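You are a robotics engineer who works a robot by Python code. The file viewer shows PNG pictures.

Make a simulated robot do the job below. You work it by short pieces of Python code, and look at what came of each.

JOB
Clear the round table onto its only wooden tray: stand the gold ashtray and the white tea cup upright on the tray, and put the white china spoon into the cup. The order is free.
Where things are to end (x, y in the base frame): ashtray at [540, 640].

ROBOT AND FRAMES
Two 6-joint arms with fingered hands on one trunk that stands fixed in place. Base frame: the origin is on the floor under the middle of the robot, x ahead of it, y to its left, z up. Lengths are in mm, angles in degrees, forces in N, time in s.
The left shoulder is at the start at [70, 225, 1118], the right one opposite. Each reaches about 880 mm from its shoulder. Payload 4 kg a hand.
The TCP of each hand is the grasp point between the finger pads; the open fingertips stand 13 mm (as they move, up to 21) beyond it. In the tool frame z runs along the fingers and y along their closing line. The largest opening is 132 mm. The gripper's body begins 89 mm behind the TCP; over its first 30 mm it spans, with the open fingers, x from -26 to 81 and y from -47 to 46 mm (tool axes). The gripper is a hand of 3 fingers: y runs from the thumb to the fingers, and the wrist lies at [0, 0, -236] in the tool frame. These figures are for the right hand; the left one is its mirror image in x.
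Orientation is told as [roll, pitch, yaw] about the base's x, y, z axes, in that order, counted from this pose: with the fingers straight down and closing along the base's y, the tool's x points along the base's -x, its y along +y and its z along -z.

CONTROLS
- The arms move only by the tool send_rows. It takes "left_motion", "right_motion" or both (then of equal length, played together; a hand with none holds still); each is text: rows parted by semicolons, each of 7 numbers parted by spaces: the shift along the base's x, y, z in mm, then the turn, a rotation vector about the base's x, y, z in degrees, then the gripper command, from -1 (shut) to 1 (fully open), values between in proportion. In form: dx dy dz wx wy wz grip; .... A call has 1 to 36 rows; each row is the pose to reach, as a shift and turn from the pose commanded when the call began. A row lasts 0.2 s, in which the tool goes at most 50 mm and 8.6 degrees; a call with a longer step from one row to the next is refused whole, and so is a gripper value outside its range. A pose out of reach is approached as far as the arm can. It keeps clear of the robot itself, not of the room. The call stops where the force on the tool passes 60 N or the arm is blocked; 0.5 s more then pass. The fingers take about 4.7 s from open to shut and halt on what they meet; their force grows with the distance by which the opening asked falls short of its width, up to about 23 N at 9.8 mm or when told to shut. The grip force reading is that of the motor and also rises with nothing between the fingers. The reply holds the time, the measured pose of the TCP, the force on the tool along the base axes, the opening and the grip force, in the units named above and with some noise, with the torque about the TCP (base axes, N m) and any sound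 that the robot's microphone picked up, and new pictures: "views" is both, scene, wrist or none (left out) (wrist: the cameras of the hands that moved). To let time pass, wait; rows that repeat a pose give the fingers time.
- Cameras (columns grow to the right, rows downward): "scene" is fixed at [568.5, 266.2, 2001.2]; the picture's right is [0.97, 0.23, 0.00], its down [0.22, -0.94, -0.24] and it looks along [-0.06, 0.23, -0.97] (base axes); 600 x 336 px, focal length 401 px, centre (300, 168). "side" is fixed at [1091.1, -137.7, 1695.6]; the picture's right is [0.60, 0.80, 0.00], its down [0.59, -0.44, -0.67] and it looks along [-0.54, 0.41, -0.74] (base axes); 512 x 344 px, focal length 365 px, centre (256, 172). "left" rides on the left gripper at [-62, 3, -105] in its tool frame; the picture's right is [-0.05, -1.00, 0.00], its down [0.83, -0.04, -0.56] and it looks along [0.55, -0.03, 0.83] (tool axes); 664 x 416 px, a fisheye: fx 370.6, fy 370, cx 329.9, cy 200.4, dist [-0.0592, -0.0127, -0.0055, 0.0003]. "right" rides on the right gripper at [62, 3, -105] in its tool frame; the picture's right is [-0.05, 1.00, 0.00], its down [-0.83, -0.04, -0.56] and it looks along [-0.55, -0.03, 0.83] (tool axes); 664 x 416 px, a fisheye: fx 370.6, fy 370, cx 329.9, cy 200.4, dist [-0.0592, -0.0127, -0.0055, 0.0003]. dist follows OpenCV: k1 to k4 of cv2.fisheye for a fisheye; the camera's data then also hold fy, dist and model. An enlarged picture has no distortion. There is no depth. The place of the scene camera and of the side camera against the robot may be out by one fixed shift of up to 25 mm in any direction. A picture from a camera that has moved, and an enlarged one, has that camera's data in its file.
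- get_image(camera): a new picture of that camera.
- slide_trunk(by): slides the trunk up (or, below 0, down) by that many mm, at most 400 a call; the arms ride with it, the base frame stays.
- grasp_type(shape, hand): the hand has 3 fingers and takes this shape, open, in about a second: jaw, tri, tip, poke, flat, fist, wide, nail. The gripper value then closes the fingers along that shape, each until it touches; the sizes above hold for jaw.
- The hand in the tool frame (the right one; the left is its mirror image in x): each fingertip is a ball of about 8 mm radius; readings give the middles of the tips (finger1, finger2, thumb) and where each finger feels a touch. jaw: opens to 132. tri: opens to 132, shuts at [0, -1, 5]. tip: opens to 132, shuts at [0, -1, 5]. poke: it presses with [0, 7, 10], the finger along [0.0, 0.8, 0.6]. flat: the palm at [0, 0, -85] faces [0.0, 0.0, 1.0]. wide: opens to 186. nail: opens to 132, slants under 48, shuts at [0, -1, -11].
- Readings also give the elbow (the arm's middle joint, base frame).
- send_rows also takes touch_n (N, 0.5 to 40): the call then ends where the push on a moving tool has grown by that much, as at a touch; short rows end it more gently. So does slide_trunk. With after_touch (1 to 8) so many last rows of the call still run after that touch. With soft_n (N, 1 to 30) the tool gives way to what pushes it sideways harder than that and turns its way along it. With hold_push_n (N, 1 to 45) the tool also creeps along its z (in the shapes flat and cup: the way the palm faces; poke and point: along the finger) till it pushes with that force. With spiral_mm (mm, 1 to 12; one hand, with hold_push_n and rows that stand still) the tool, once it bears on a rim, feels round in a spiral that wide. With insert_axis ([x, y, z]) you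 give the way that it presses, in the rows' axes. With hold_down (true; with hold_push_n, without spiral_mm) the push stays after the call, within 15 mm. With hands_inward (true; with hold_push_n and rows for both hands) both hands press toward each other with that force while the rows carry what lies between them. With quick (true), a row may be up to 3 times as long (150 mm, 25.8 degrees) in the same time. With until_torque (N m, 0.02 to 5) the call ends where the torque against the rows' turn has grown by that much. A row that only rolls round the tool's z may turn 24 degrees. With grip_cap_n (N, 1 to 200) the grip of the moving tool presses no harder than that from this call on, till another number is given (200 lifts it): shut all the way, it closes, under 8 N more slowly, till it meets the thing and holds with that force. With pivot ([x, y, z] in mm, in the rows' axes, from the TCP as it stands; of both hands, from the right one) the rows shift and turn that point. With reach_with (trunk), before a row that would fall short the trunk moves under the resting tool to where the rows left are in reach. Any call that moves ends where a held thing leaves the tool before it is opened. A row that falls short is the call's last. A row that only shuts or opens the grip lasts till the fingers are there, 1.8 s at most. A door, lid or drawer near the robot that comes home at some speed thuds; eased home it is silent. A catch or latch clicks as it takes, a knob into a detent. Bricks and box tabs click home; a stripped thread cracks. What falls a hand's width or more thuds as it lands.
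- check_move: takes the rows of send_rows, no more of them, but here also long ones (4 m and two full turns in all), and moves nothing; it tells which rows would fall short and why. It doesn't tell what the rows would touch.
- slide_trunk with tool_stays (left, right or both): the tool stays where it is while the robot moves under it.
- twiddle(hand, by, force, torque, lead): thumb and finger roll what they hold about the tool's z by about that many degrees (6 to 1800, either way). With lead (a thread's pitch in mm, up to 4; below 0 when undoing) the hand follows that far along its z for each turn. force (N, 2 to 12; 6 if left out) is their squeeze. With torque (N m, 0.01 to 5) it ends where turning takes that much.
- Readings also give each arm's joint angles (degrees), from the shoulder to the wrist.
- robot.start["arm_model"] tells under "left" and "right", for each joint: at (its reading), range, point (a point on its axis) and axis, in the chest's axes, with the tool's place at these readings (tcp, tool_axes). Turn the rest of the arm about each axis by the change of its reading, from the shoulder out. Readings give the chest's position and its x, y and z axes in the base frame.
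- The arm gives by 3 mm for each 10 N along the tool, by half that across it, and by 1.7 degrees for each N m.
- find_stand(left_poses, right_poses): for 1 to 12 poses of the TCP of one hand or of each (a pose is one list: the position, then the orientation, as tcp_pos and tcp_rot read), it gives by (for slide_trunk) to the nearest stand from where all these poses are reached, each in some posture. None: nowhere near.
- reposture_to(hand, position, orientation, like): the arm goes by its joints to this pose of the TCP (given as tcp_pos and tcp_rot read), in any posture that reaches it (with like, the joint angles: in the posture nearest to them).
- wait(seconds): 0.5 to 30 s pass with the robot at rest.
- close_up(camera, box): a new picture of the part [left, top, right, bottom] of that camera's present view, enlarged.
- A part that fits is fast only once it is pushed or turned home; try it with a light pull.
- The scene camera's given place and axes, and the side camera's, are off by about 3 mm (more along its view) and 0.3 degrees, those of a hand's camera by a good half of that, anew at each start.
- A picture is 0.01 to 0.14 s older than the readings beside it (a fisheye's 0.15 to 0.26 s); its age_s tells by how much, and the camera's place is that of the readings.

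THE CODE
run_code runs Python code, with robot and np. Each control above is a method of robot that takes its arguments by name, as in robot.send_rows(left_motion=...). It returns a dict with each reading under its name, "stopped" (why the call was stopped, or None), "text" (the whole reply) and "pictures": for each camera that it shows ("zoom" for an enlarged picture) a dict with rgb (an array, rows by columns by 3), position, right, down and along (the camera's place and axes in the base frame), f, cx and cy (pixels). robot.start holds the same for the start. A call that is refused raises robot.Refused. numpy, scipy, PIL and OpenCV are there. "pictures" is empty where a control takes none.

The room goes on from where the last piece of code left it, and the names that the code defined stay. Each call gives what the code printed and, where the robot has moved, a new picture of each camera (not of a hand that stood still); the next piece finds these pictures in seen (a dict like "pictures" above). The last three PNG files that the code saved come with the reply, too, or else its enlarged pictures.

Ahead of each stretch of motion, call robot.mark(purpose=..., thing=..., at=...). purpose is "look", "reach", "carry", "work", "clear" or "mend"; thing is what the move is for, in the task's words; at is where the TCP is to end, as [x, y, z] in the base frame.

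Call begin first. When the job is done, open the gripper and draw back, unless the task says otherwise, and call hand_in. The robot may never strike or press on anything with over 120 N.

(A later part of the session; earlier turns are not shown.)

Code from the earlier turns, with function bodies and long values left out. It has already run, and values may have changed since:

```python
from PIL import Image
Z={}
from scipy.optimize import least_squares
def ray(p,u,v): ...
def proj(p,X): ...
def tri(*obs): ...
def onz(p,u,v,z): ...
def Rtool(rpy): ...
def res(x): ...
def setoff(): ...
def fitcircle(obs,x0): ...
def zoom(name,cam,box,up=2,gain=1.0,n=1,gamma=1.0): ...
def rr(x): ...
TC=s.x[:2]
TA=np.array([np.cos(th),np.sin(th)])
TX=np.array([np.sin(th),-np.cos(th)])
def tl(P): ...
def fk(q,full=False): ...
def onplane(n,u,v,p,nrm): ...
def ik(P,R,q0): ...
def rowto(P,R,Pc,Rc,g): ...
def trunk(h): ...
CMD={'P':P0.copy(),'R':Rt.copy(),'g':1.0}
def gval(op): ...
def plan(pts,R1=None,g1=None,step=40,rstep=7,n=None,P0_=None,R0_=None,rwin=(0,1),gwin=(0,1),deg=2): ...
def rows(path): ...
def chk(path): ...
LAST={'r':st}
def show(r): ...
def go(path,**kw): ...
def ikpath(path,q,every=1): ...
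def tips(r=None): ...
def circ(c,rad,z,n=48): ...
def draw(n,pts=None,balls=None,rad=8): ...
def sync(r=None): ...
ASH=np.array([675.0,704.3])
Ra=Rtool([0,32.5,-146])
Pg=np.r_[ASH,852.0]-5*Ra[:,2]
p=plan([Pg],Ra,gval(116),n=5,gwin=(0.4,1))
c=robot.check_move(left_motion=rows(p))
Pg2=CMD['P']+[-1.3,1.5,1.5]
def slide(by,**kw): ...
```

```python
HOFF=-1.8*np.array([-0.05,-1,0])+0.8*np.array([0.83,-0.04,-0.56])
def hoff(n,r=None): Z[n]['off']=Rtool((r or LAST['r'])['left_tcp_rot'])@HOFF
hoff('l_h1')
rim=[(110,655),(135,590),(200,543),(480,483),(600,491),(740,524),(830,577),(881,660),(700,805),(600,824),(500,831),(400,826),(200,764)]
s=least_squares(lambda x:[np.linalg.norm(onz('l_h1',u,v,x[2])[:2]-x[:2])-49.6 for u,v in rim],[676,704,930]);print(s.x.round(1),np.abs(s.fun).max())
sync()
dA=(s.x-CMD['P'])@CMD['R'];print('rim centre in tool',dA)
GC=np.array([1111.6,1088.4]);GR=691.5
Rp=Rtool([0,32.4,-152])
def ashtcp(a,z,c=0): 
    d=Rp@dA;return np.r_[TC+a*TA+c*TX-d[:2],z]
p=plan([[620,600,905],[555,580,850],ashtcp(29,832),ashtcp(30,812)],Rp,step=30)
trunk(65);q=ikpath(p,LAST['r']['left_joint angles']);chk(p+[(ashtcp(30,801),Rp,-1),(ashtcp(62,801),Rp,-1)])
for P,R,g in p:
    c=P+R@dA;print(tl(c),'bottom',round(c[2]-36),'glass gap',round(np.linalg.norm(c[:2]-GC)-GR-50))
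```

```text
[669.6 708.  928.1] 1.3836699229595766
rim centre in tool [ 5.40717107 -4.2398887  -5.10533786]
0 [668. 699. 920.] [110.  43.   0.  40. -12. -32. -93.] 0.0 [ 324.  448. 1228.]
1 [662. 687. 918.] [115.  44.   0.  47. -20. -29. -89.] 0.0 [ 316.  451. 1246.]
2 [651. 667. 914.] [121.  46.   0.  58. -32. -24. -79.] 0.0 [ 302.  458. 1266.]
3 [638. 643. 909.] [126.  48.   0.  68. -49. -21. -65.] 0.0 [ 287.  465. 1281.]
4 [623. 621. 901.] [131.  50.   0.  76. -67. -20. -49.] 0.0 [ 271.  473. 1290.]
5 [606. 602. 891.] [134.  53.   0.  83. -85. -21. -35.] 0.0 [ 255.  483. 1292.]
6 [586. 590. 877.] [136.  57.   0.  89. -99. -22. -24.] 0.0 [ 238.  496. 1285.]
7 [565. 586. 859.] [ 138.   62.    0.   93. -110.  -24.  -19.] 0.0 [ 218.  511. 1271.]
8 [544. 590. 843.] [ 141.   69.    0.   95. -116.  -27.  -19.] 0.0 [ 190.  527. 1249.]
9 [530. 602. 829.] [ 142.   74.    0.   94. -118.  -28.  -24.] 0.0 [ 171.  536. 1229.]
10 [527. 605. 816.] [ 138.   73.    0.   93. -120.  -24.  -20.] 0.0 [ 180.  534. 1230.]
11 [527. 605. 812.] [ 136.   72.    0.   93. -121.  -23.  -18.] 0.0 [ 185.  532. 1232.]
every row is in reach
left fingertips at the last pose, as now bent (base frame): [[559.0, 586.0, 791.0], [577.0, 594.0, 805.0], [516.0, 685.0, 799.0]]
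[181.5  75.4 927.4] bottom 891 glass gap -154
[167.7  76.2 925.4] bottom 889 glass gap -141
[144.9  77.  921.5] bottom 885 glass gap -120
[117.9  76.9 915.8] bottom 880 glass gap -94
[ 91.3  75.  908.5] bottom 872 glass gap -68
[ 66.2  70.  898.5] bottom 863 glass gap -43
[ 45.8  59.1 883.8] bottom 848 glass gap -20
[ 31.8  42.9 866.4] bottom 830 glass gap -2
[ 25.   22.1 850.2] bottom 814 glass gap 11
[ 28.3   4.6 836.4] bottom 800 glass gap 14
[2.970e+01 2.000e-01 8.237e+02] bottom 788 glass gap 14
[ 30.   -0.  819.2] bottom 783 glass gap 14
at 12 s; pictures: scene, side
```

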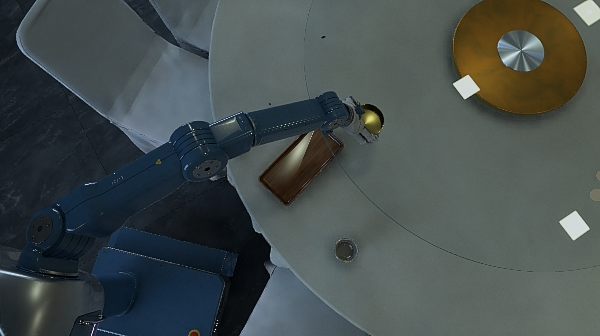

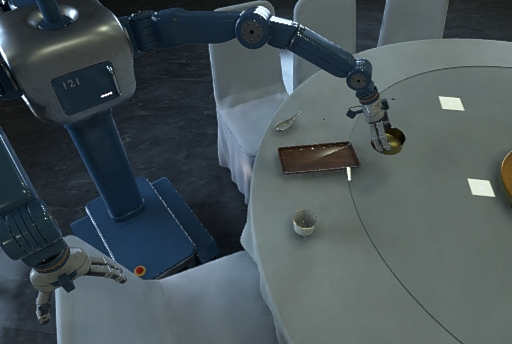

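```python
p=plan([[622,590,920],[562,552,875],ashtcp(27,840),ashtcp(30,818)],Rp,step=28)
q=ikpath(p,LAST['r']['left_joint angles'],3)
c=robot.check_move(left_motion=rows(p+[(ashtcp(30,801),Rp,-1),(ashtcp(62,801),Rp,-1)]));print(c['text'])
ok=c['text'].startswith('every')
for P,R,g in p:
    c=P+R@dA;gap=np.linalg.norm(c[:2]-GC)-GR-50;b=c[2]-36
    cl=np.hypot(max(gap,0),max(b-828,0));print(tl(c),round(b),round(gap),round(cl));ok&=cl>12
if ok:
    r=go(p)
    zoom('s_p1','scene',[245,110,375,183],gain=1.6,gamma=.8,up=2.5)
    zoom('d_p1','side',[290,115,390,182],gain=1.5,gamma=.8,up=3)
    zoom('l_p1','left',[130,0,560,300],gain=1.4,gamma=.7,up=2);hoff('l_p1')
    c=np.array(r['left_tcp_pos'])+Rtool(r['left_tcp_rot'])@dA;print(tl(c))
    for n in('s_p1','d_p1'): draw(n,np.vstack([circ(c,49.6,c[2]),circ(c,49.6,c[2]-35)]))
    draw('l_p1')
```

```text
0 [669. 700. 921.] [110.  43.   0.  39. -12. -33. -94.] 0.0 [ 325.  447. 1227.]
3 [645. 648. 919.] [126.  47.   0.  65. -44. -23. -69.] 0.0 [ 292.  461. 1281.]
6 [604. 582. 905.] [138.  53.   0.  88. -91. -24. -29.] 0.0 [ 247.  483. 1302.]
9 [547. 573. 861.] [ 145.   70.    0.   99. -117.  -32.  -19.] 0.0 [ 184.  528. 1254.]
12 [527. 605. 822.] [ 140.   74.    0.   94. -119.  -26.  -23.] 0.0 [ 172.  536. 1227.]
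13 [527. 605. 818.] [ 139.   73.    0.   93. -119.  -25.  -22.] 0.0 [ 177.  535. 1229.]
every row is in reach
left fingertips at the last pose, as now bent (base frame): [[559.0, 586.0, 791.0], [577.0, 594.0, 805.0], [516.0, 685.0, 799.0]]
[182.2  75.6 928.1] 892 -155 64
[170.8  76.9 927.9] 892 -144 64
[151.7  78.8 927.4] 891 -127 63
[126.   80.8 926. ] 890 -103 62
[ 99.5  81.9 923.6] 888 -78 60
[ 73.2  81.5 919.5] 883 -53 55
[ 47.7  78.4 912.5] 877 -27 49
[ 26.2  69.6 900. ] 864 -4 36
[ 12.2  54.1 883.7] 848 14 24
[ 12.1  33.2 867.8] 832 20 20
[ 20.9  13.8 853.7] 818 18 18
[ 26.9   3.1 839.4] 803 16 16
[2.940e+01 2.000e-01 8.288e+02] 793 15 15
[ 30.   -0.  825.2] 789 14 14
time: 14.9
left_tcp_pos: [527.5, 605.1, 817.0]
left_tcp_rot: [-0.5, 32.9, -151.4]
left_wrist_force: [-0.3, 0.3, -1.3]
left_torque: [-0.02, -0.04, 0.0]
left_opening: 86.3
left_grip_force: 14.1
left_shape: jaw
left_fingertips: [[-11.5, 48.2, 5.1], [12.1, 50.4, 5.5], [0.7, -58.9, 2.6]]
left_touch: [[-10.0, 44.6, 5.9], [12.3, 44.4, 5.1], [0.4, -53.1, -0.9]]
left_joint angles: [138.2, 72.6, 0.0, 93.9, -122.4, -25.3, -17.2]
left_elbow: [154.5, 536.2, 1234.5]
left joints allow a turn about the tool's z of: [160.0, -180.0]
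trunk travel left (down, up): [-716.0, 124.0]
chest position: [22.5, 0.5, 1182.2]
chest axes: [[0.9998, 0.0, -0.019], [0.0, 1.0, -0.0003], [0.019, 0.0003, 0.9998]]
cmd [527.1 605.4 818. ]
[2.990e+01 5.000e-01 8.243e+02]
at 15 s; pictures: scene, left, side, s_p1.png, d_p1.png, l_p1.png
```

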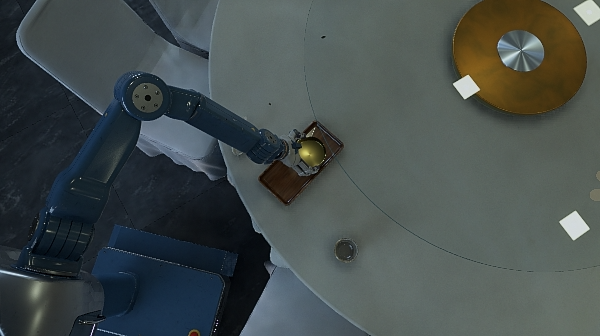

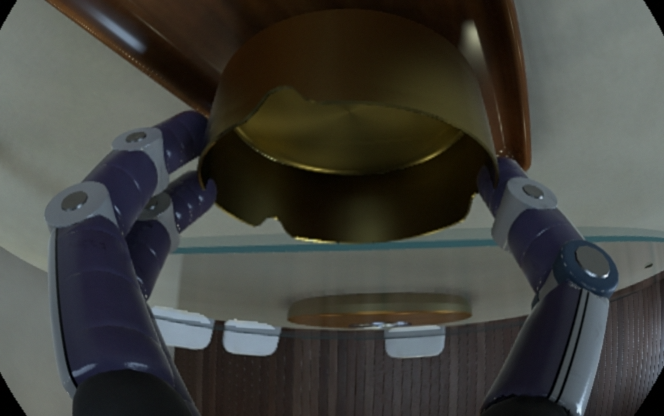

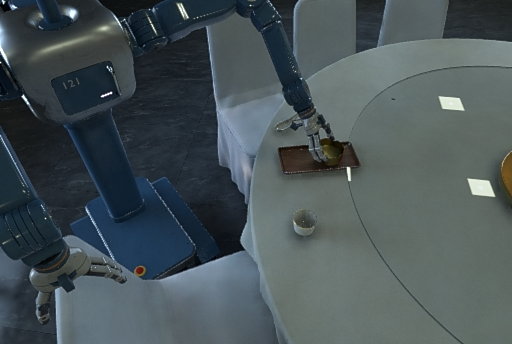

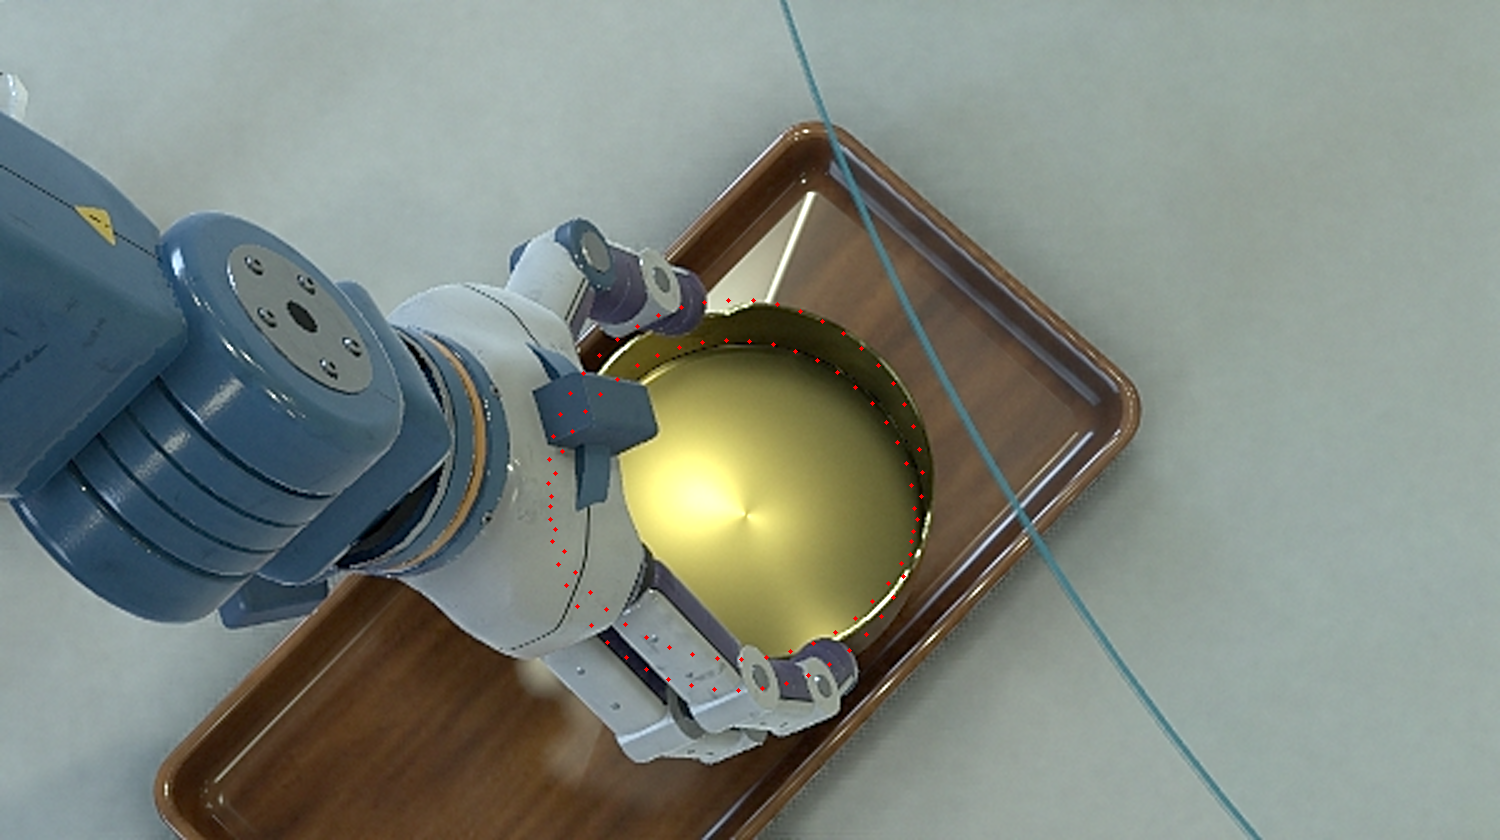

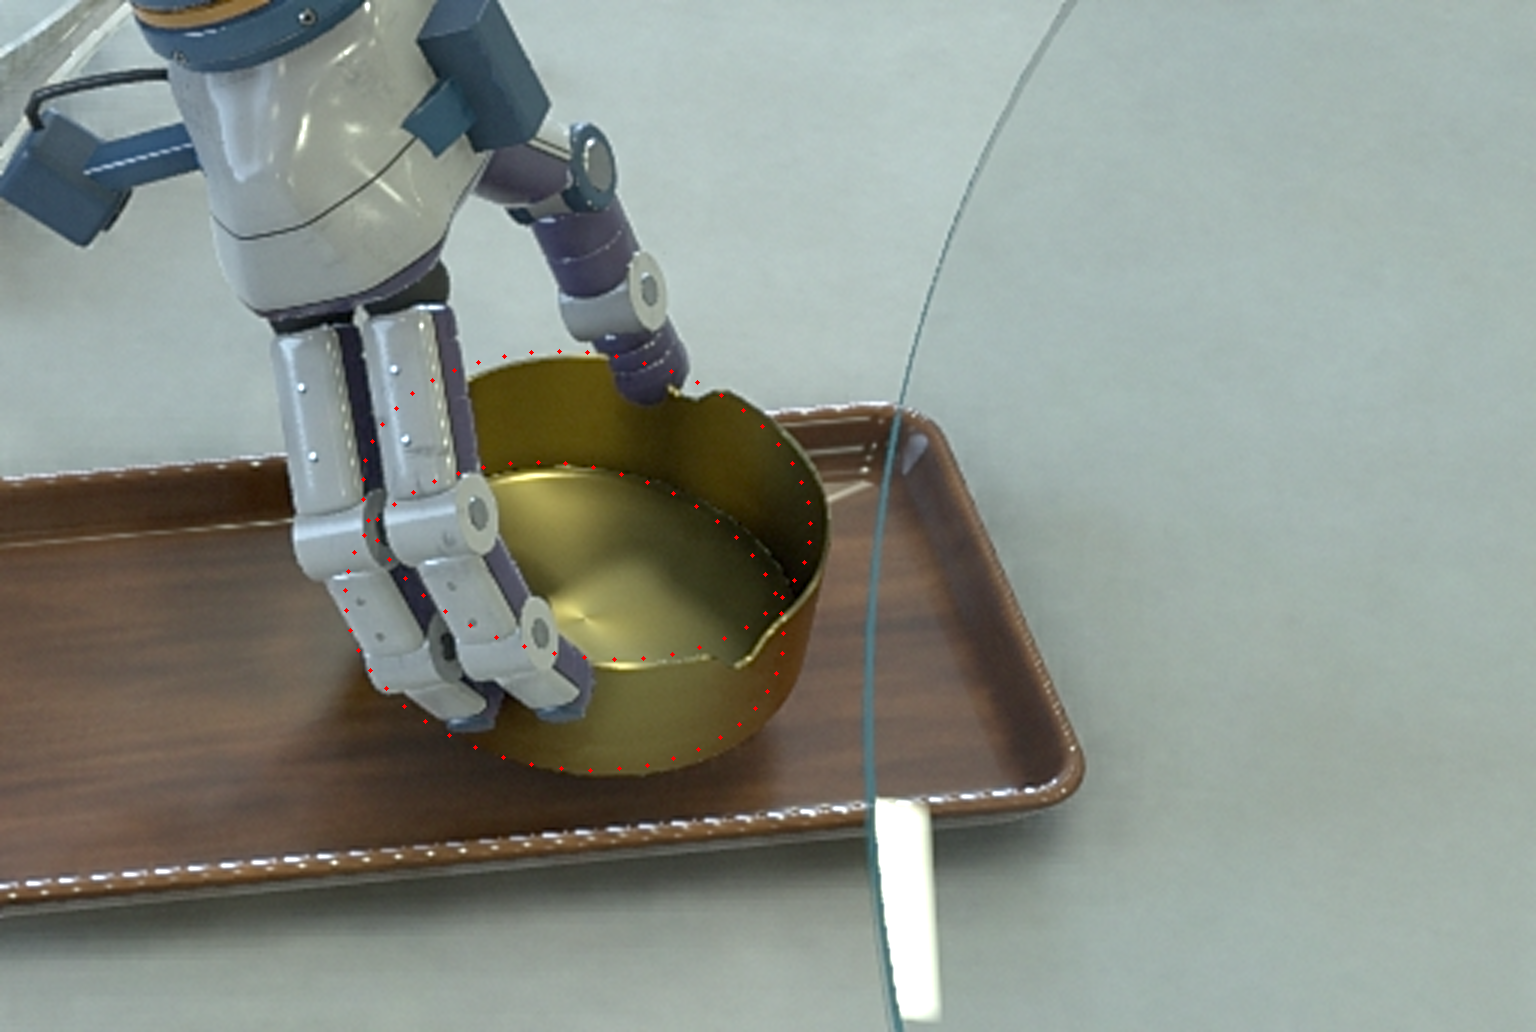

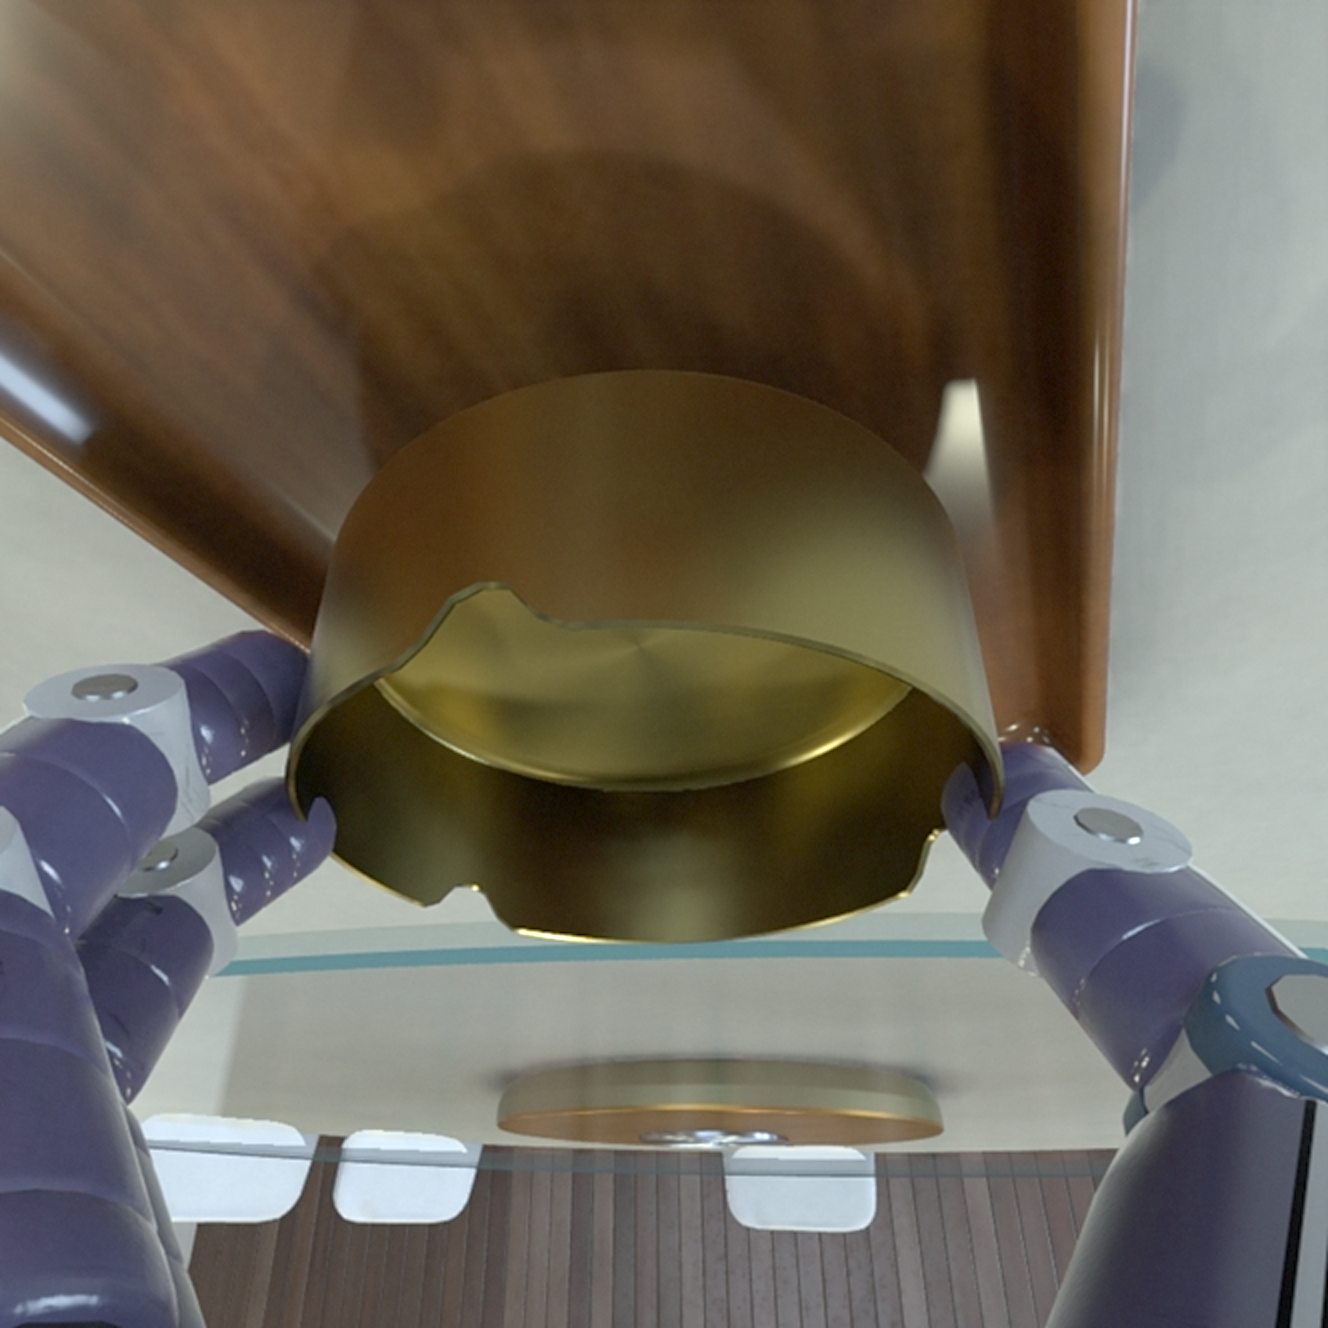

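```python
np.set_printoptions(suppress=True,precision=1)
X,e=tri(('s_p1',747,516),('d_p1',584,619));print('floor centre',X,tl(X),e)
f=fitcircle([('s_p1',[(760,304),(860,339),(915,405),(935,490),(905,590),(860,630),(605,366)]),('d_p1',[(470,377),(570,356),(790,430),(830,520),(640,667),(700,660)])],[530,610,824,50]);print(f,tl(f[0][:3]))
def hitcyl(n,u,v,c,R,far=False):
    o,d=ray(n,u,v);a=d[:2]@d[:2];b=2*d[:2]@(o[:2]-c);cc=(o[:2]-c)@(o[:2]-c)-R*R
    t=(-b+(1 if far else -1)*np.sqrt(b*b-4*a*cc))/2/a;return o+t*d
for v in (911,938,957): print('glass',v,hitcyl('l_p1',900,v,GC,GR+1))
print('far rim',hitcyl('l_p1',660,942,X[:2],49.6,True),'near rim',hitcyl('l_p1',660,619,X[:2],49.6),'near bottom',hitcyl('l_p1',650,369,X[:2],49.6),'reflection',hitcyl('l_p1',620,150,X[:2],49.6))
print('tray edges by hand cam',[tl(onz('l_p1',u,v,782)) for u,v in[(1137,10),(1120,400),(1106,740),(2,440),(240,615)]])
```

```text
floor centre [531.8 610.  790.5] [ 32.6   4.4 790.5] [0.8, 0.8]
(array([531.7, 609.3, 826.4,  49.7]), np.float64(2.7)) [ 31.9   4.7 826.4]
glass 911 [544.1 691.5 814.6]
glass 938 [544.5 690.9 820.6]
glass 957 [544.8 690.5 824.8]
far rim [567.3 644.6 824. ] near rim [487.5 587.6 820.5] near bottom [487.9 586.9 784.7] reflection [489.8 583.5 741.3]
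tray edges by hand cam [array([-17.5, -70.4, 782. ]), array([ 23.1, -70.3, 782. ]), array([113.3, -70.3, 782. ]), array([-38.6,  59.2, 782. ]), array([  0.7,  60.4, 782. ])]
at 15 s; pictures: none, as the robot has not moved
```

```python
B=CMD['P'].copy()
def at(da,dc,dz): return B+np.r_[da*TA+dc*TX,dz]
Rp2=Rtool([0,31.8,-152])
pp=[at(0,-2.5,-3),at(0,-4.8,-7),at(0.5,-5,-11.5),at(3,-5,-14.5),at(7.5,-5,-15),at(12,-5,-15),at(17,-5,-15),at(22,-5,-15),at(26.5,-5,-15),at(29.5,-5,-15.3),at(30.5,-5,-16.5)]+[at(30.5,-5,-16.5-1.2*i) for i in range(1,9)]
p=[(x,Rp2,-1) for x in pp]
robot.mark(purpose='carry',thing='gold ashtray',at=at(30.5,-5,-18).round().tolist())
r=go(p,touch_n=4)
zoom('s_p2','scene',[245,110,375,183],gain=1.6,gamma=.8,up=2.5)
zoom('d_p2','side',[290,115,390,182],gain=1.5,gamma=.8,up=3)
zoom('l_p2','left',[130,0,560,300],gain=1.4,gamma=.7,up=2);hoff('l_p2')
```

```text
time: 18.6
left_tcp_pos: [534.9, 633.0, 800.6]
left_tcp_rot: [0.0, 31.9, -151.7]
left_wrist_force: [0.5, -0.3, 1.5]
left_torque: [-0.1, -0.02, 0.04]
left_opening: 86.0
left_grip_force: 13.9
left_shape: jaw
left_fingertips: [[-11.5, 48.2, 5.1], [12.1, 50.4, 5.5], [0.7, -58.9, 2.6]]
left_touch: [[-9.3, 43.4, 6.1], [12.2, 44.6, 4.7], [-0.6, -53.1, -0.7]]
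left_joint angles: [127.5, 65.1, 0.0, 84.1, -108.0, -13.6, -24.1]
left_elbow: [194.7, 517.5, 1239.7]
left joints allow a turn about the tool's z of: [150.0, -200.0]
trunk travel left (down, up): [-715.0, 125.0]
chest position: [22.5, 0.1, 1182.2]
chest axes: [[0.9998, 0.0, -0.019], [0.0, 1.0, 0.0001], [0.019, -0.0001, 0.9998]]
stopped in row 16 (left hand): the force on the tool changed by as much as was asked; the commanded pose now lies on the row's line, as far along as the tool got
cmd [534.9 633.  800.6]
at 19 s; pictures: scene, left, side, s_p2.png, d_p2.png, l_p2.png
```

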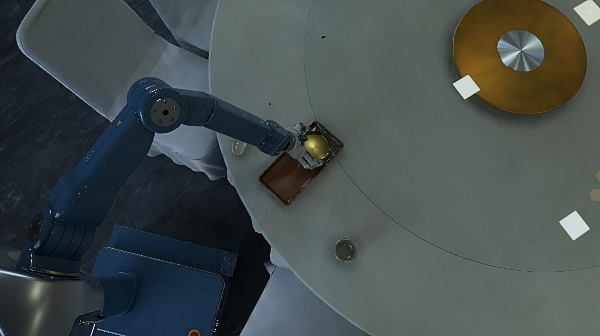

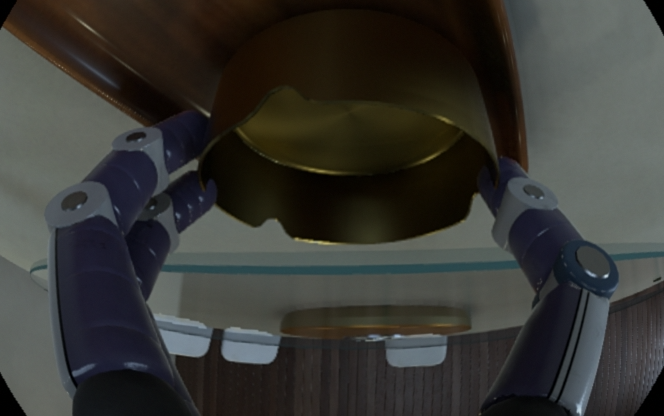

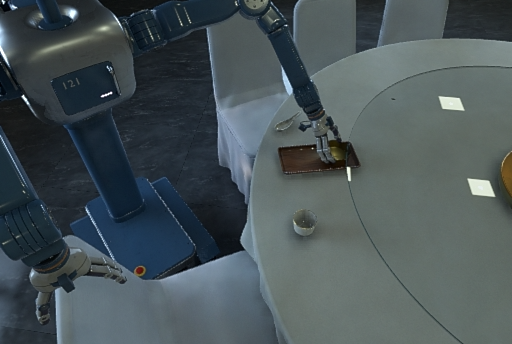

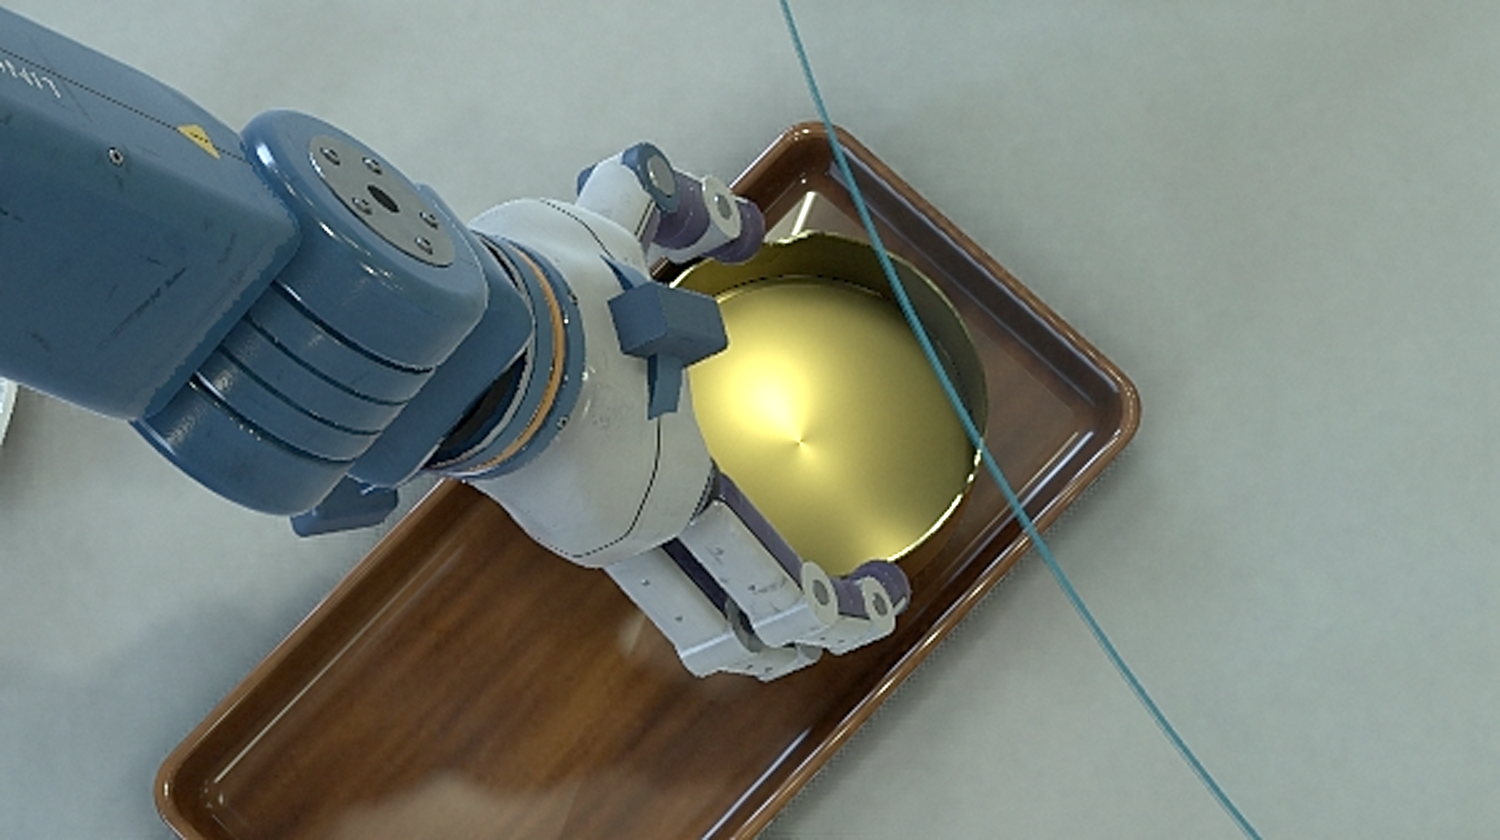

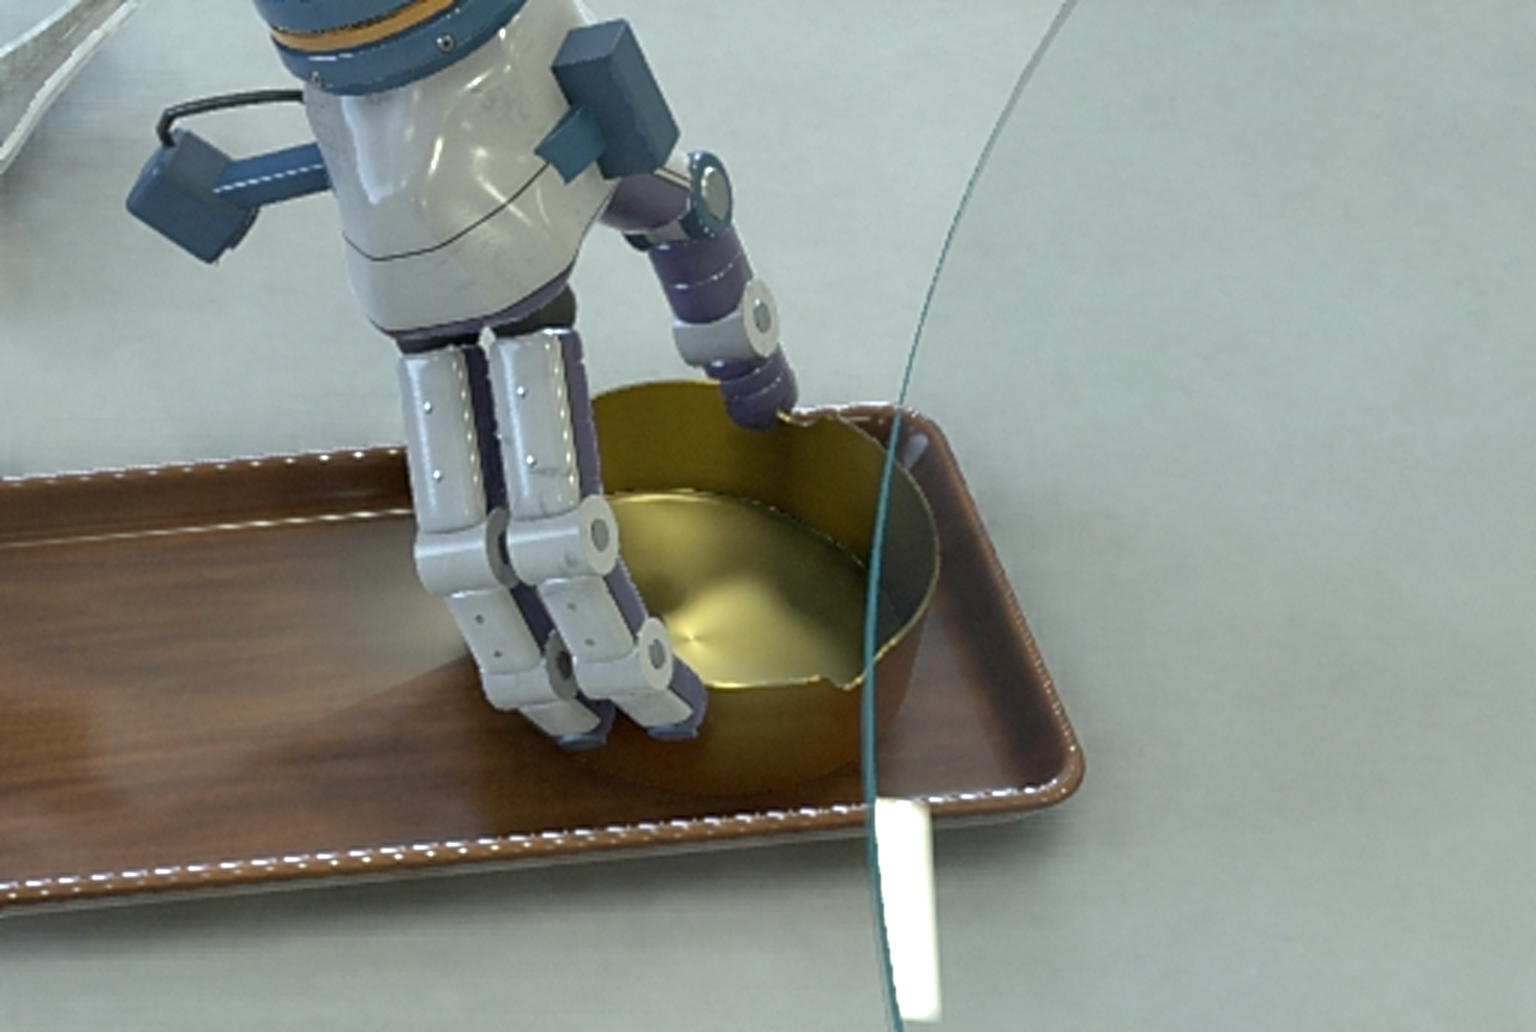

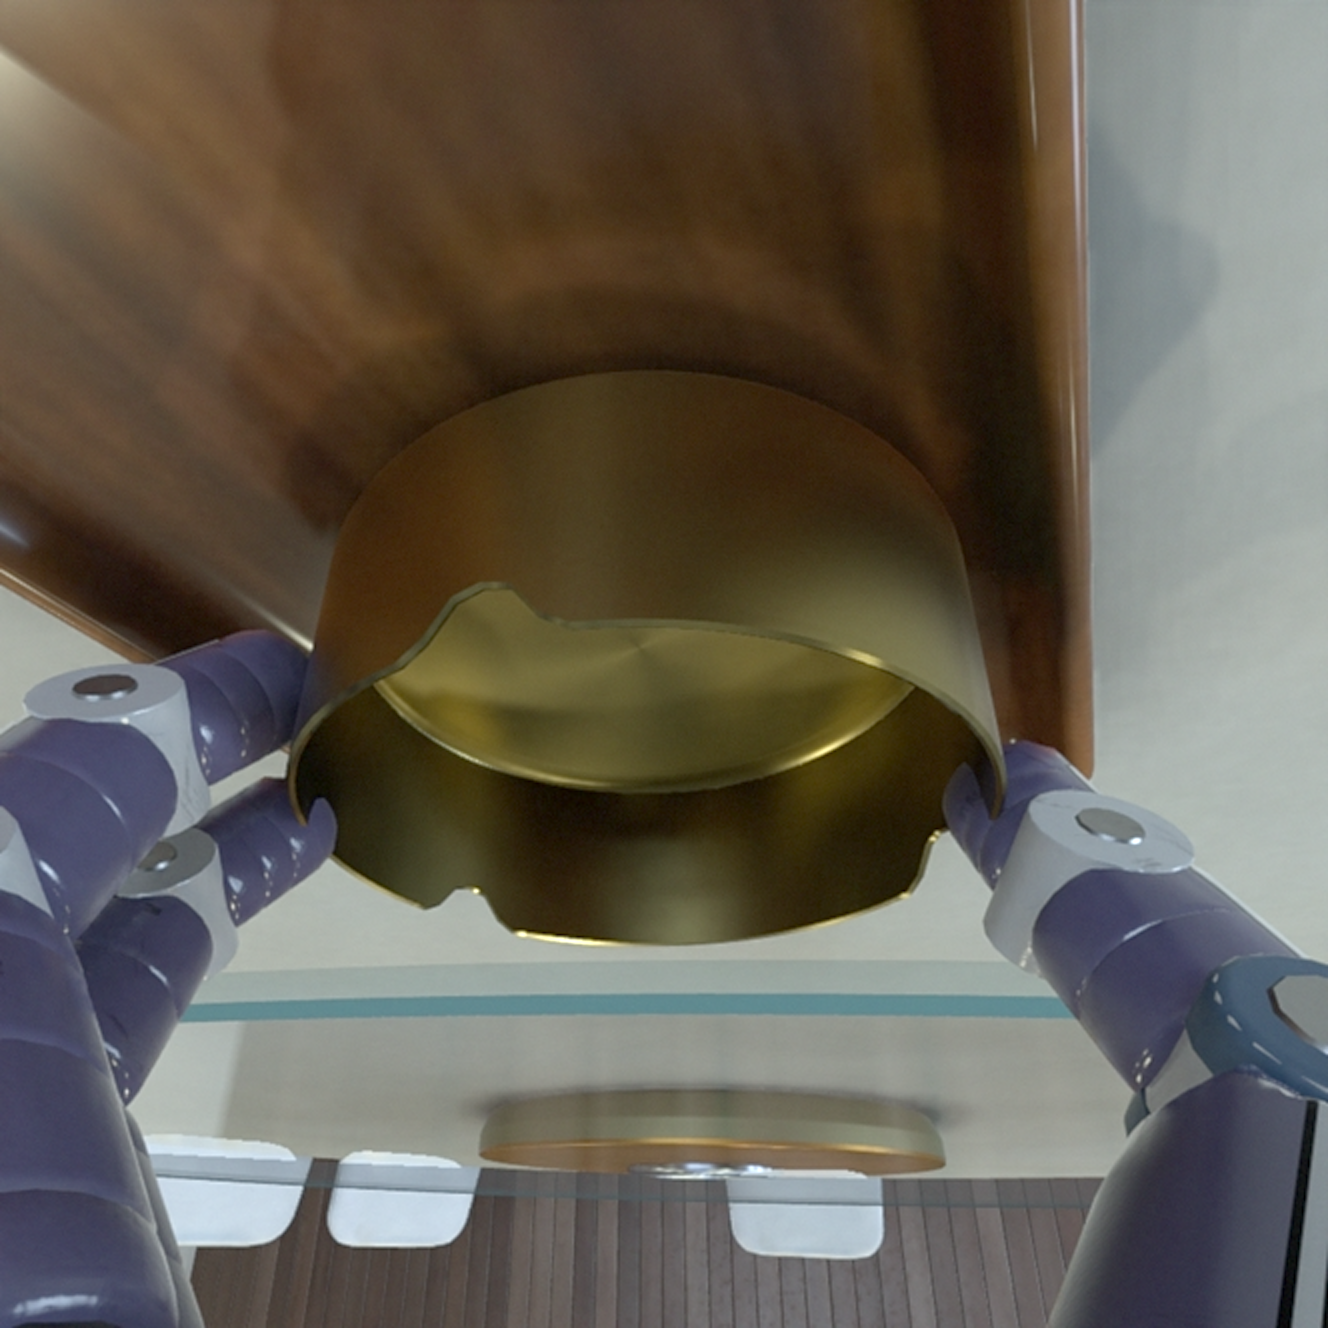

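```python
X,e=tri(('s_p2',800,442),('d_p2',692,639));print('floor centre',X,tl(X),e)
print('far rim',hitcyl('l_p2',660,944,X[:2],49.6,True),'near rim',hitcyl('l_p2',660,619,X[:2],49.6),'near bottom',hitcyl('l_p2',650,369,X[:2],49.6),'reflection',hitcyl('l_p2',640,286,X[:2],49.6))
print('tray edges by hand cam',[tl(onz('l_p2',u,v,782)) for u,v in[(1087,10),(1092,400),(1095,740),(2,588),(130,657)]])
print([tl(t) for t in tips()])
zoom('d_p3','side',[315,140,365,174],gain=2.5,gamma=.7,up=2.5,n=4)
```

```text
floor centre [540.8 639.  773.7] [ 62.2  -2.2 773.7] [1.0, 1.0]
far rim [578.4 671.3 805. ] near rim [497.6 614.7 803. ] near bottom [498.  613.9 766. ] reflection [498.7 612.8 750.4]
tray edges by hand cam [array([ -0.3, -68.9, 782. ]), array([ 32.5, -68.9, 782. ]), array([103.3, -68.7, 782. ]), array([ -4.2,  58.7, 782. ]), array([ 13.3,  57.3, 782. ])]
[array([ 22.6,  32.9, 790.2]), array([ 38.7,  45.4, 802.3]), array([ 86.8, -53.3, 798.8])]
at 19 s; pictures: d_p3.png
```

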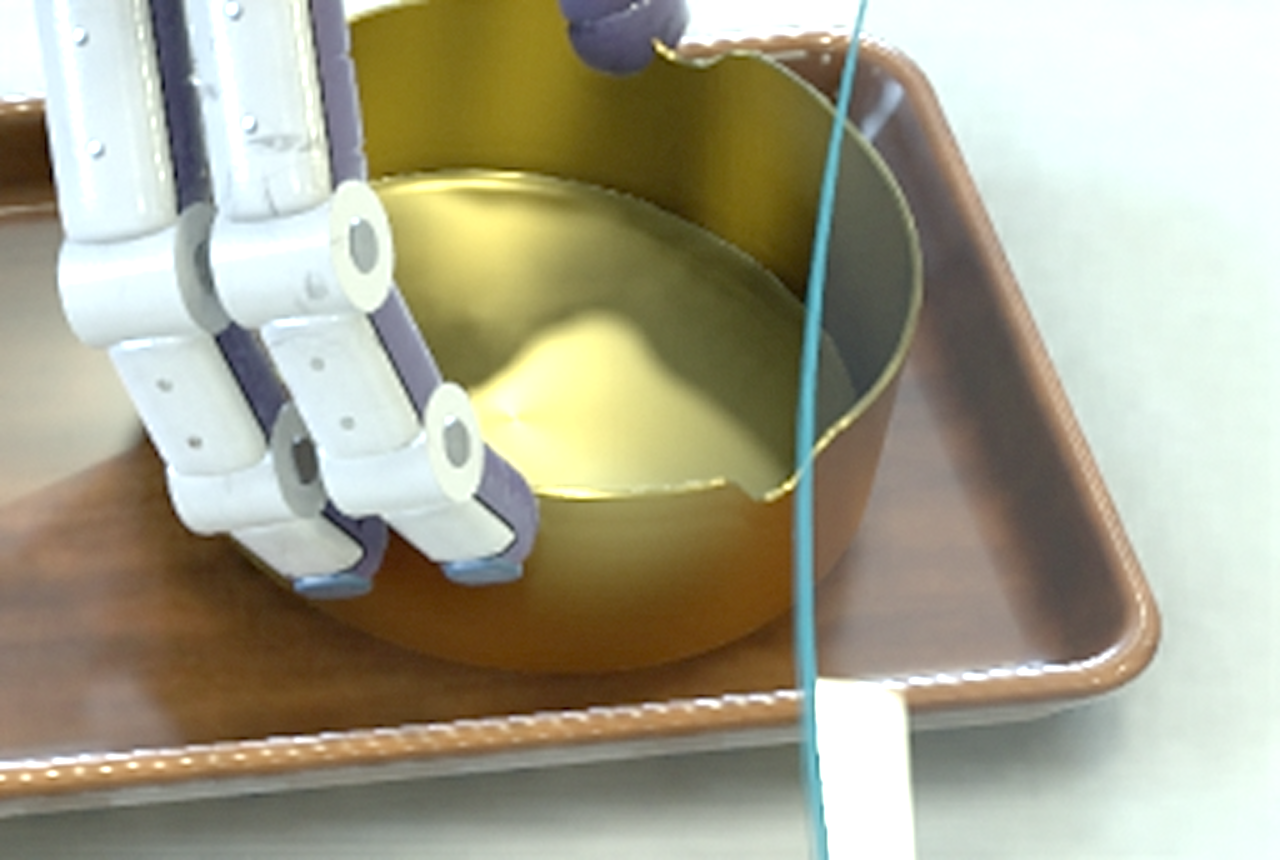

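```python
B=CMD['P'].copy();Rc=CMD['R'].copy()
robot.mark(purpose='clear',thing='gold ashtray',at=(B+[0,0,45]).round().tolist())
B2=B-2.5*Rc[:,1]+[0,0,0.5]
r=go([(B,Rc,gval(102)),(B2,Rc,gval(108)),(B2+[0,0,1],Rc,gval(113))])
print([tl(t) for t in tips()])
CUP=np.array([699.0,347.2])
Rk=Rtool([0,7,-160]);Pk=np.r_[CUP,806]-7*Rk[:,2];Pkpre=Pk-62*Rk[:,2]
B3=CMD['P'].copy()
p=plan([B3+[0,0,35],B3+[6,-3,60],[640,480,895],Pkpre],Rk,gval(96),step=40,rwin=(0.2,1),gwin=(0.45,0.9))
q=ikpath(p+[(Pk,Rk,0)],r['left_joint angles']);chk(p+[(Pk,Rk,gval(90))])
```

```text
time: 20.2
left_tcp_pos: [534.8, 636.2, 802.0]
left_tcp_rot: [-0.3, 32.0, -151.8]
left_wrist_force: [0.4, -0.4, 0.2]
left_torque: [-0.01, 0.0, 0.0]
left_opening: 111.7
left_grip_force: 0.1
left_shape: jaw
left_fingertips: [[-12.4, 63.5, 6.4], [11.7, 64.3, 5.1], [-0.5, -65.6, 4.4]]
left_joint angles: [128.0, 65.5, 0.0, 84.1, -107.7, -14.1, -25.1]
left_elbow: [191.4, 521.3, 1240.9]
left joints allow a turn about the tool's z of: [150.0, -200.0]
trunk travel left (down, up): [-715.0, 125.0]
chest position: [22.4, 0.2, 1182.2]
chest axes: [[0.9998, 0.0, -0.019], [0.0, 1.0, 0.0], [0.019, 0.0, 0.9998]]
cmd [533.7 635.2 802.1]
[array([ 17.3,  44.1, 789.7]), array([ 33.6,  55.3, 803.6]), array([ 93. , -60.8, 798.3])]
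0 [534. 635. 808.] [ 131.   68.    0.   85. -107.  -16.  -28.] 0.0 [ 207.  524. 1237.]
1 [534. 635. 827.] [ 137.   71.    0.   87. -105.  -21.  -35.] 0.0 [ 186.  531. 1235.]
2 [540. 630. 855.] [ 145.   75.    0.   89. -104.  -29.  -40.] 0.0 [ 167.  537. 1233.]
3 [561. 600. 868.] [141.  65.   0.  90. -98. -26. -35.] 0.0 [ 204.  518. 1267.]
4 [582. 568. 876.] [137.  55.   0.  89. -83. -24. -40.] 0.0 [ 245.  489. 1293.]
5 [603. 535. 882.] [133.  46.   0.  86. -66. -24. -48.] 0.0 [ 281.  456. 1309.]
6 [622. 501. 885.] [130.  38.   0.  83. -50. -25. -57.] 0.0 [ 311.  423. 1317.]
7 [640. 466. 886.] [127.  31.   0.  80. -36. -28. -65.] 0.0 [ 336.  391. 1318.]
8 [656. 430. 884.] [123.  25.   0.  75. -25. -32. -71.] 0.0 [ 357.  360. 1312.]
9 [672. 394. 881.] [120.  19.   0.  69. -16. -38. -74.] 0.0 [ 375.  331. 1301.]
10 [683. 366. 878.] [117.  15.   0.  64. -11. -42. -76.] 0.0 [ 387.  310. 1288.]
11 [689. 350. 875.] [115.  13.   0.  61.  -9. -45. -76.] 0.0 [ 393.  298. 1279.]
12 [691. 344. 874.] [114.  12.   0.  59.  -8. -46. -76.] 0.0 [ 395.  294. 1276.]
13 [698. 347. 813.] [104.  12.   0.  51.  -5. -45. -78.] 0.0 [ 408.  291. 1221.]
every row is in reach
left fingertips at the last pose, as now bent (base frame): [[712.0, 284.0, 804.0], [734.0, 292.0, 809.0], [678.0, 410.0, 809.0]]
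at 20 s; pictures: scene, left, side
```

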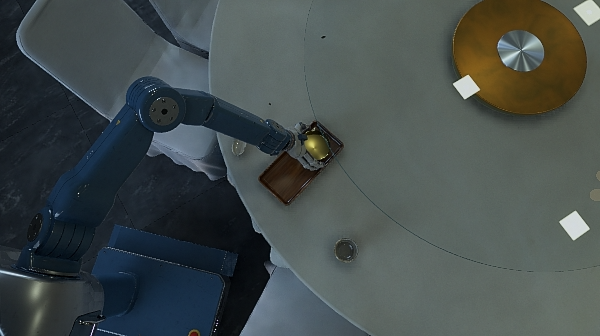

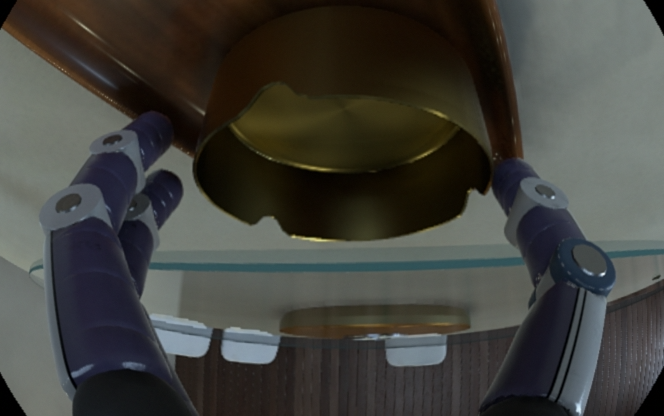

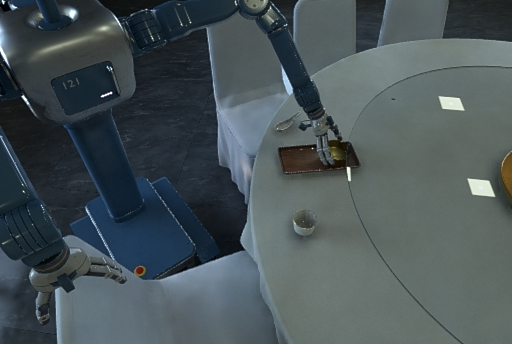

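```python
Rk=Rtool([0,5,-160]);Pk=np.r_[CUP,806]-6*Rk[:,2];Pkpre=Pk-60*Rk[:,2]
sh=-3.5*Rc[:,1]
p=plan([B3+sh+[0,0,8],B3+sh+[0,0,38],B3+[4,-2,62],[640,480,895],Pkpre],Rk,gval(96),step=36,rwin=(0.2,1),gwin=(0.45,0.9))
c=robot.check_move(left_motion=rows(p+[(Pk,Rk,gval(90))]));print(c['text'])
if c['text'].startswith('every'):
    robot.mark(purpose='reach',thing='white tea cup',at=Pk.round().tolist())
    r=go(p)
    zoom('s_c2','scene',[285,210,425,288],gain=1.5,gamma=.8,up=2)
    zoom('d_c2','side',[255,175,365,249],gain=1.5,gamma=.8,up=2.5)
    zoom('l_c2','left',[215,0,465,200],gain=1.3,gamma=.8,up=1.5);hoff('l_c2')
    for n in('s_c2','d_c2','l_c2'): draw(n,circ([699.6,347.2],34.8,821.6),tips())
```

```text
every row is in reach
left fingertips at the last pose, as now bent (base frame): [[712.0, 284.0, 804.0], [734.0, 292.0, 807.0], [679.0, 410.0, 808.0]]
time: 23.8
left_tcp_pos: [694.1, 345.5, 870.5]
left_tcp_rot: [-0.2, 5.4, -160.2]
left_wrist_force: [0.1, -0.3, -0.4]
left_torque: [-0.05, 0.02, -0.04]
left_opening: 96.7
left_grip_force: 0.0
left_shape: jaw
left_fingertips: [[-11.9, 56.4, 4.9], [12.2, 56.0, 5.0], [-0.2, -57.5, 4.0]]
left_joint angles: [111.4, 12.2, 0.0, 54.5, -6.9, -50.2, -77.6]
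left_elbow: [374.9, 294.7, 1269.4]
left joints allow a turn about the tool's z of: [90.0, -250.0]
trunk travel left (down, up): [-715.0, 125.0]
chest position: [22.8, 0.3, 1182.2]
chest axes: [[0.9998, 0.0001, -0.0193], [-0.0001, 1.0, 0.0], [0.0193, 0.0, 0.9998]]
cmd [693.6 345.2 871.7]
at 24 s; pictures: scene, left, side, s_c2.png, d_c2.png, l_c2.png
```

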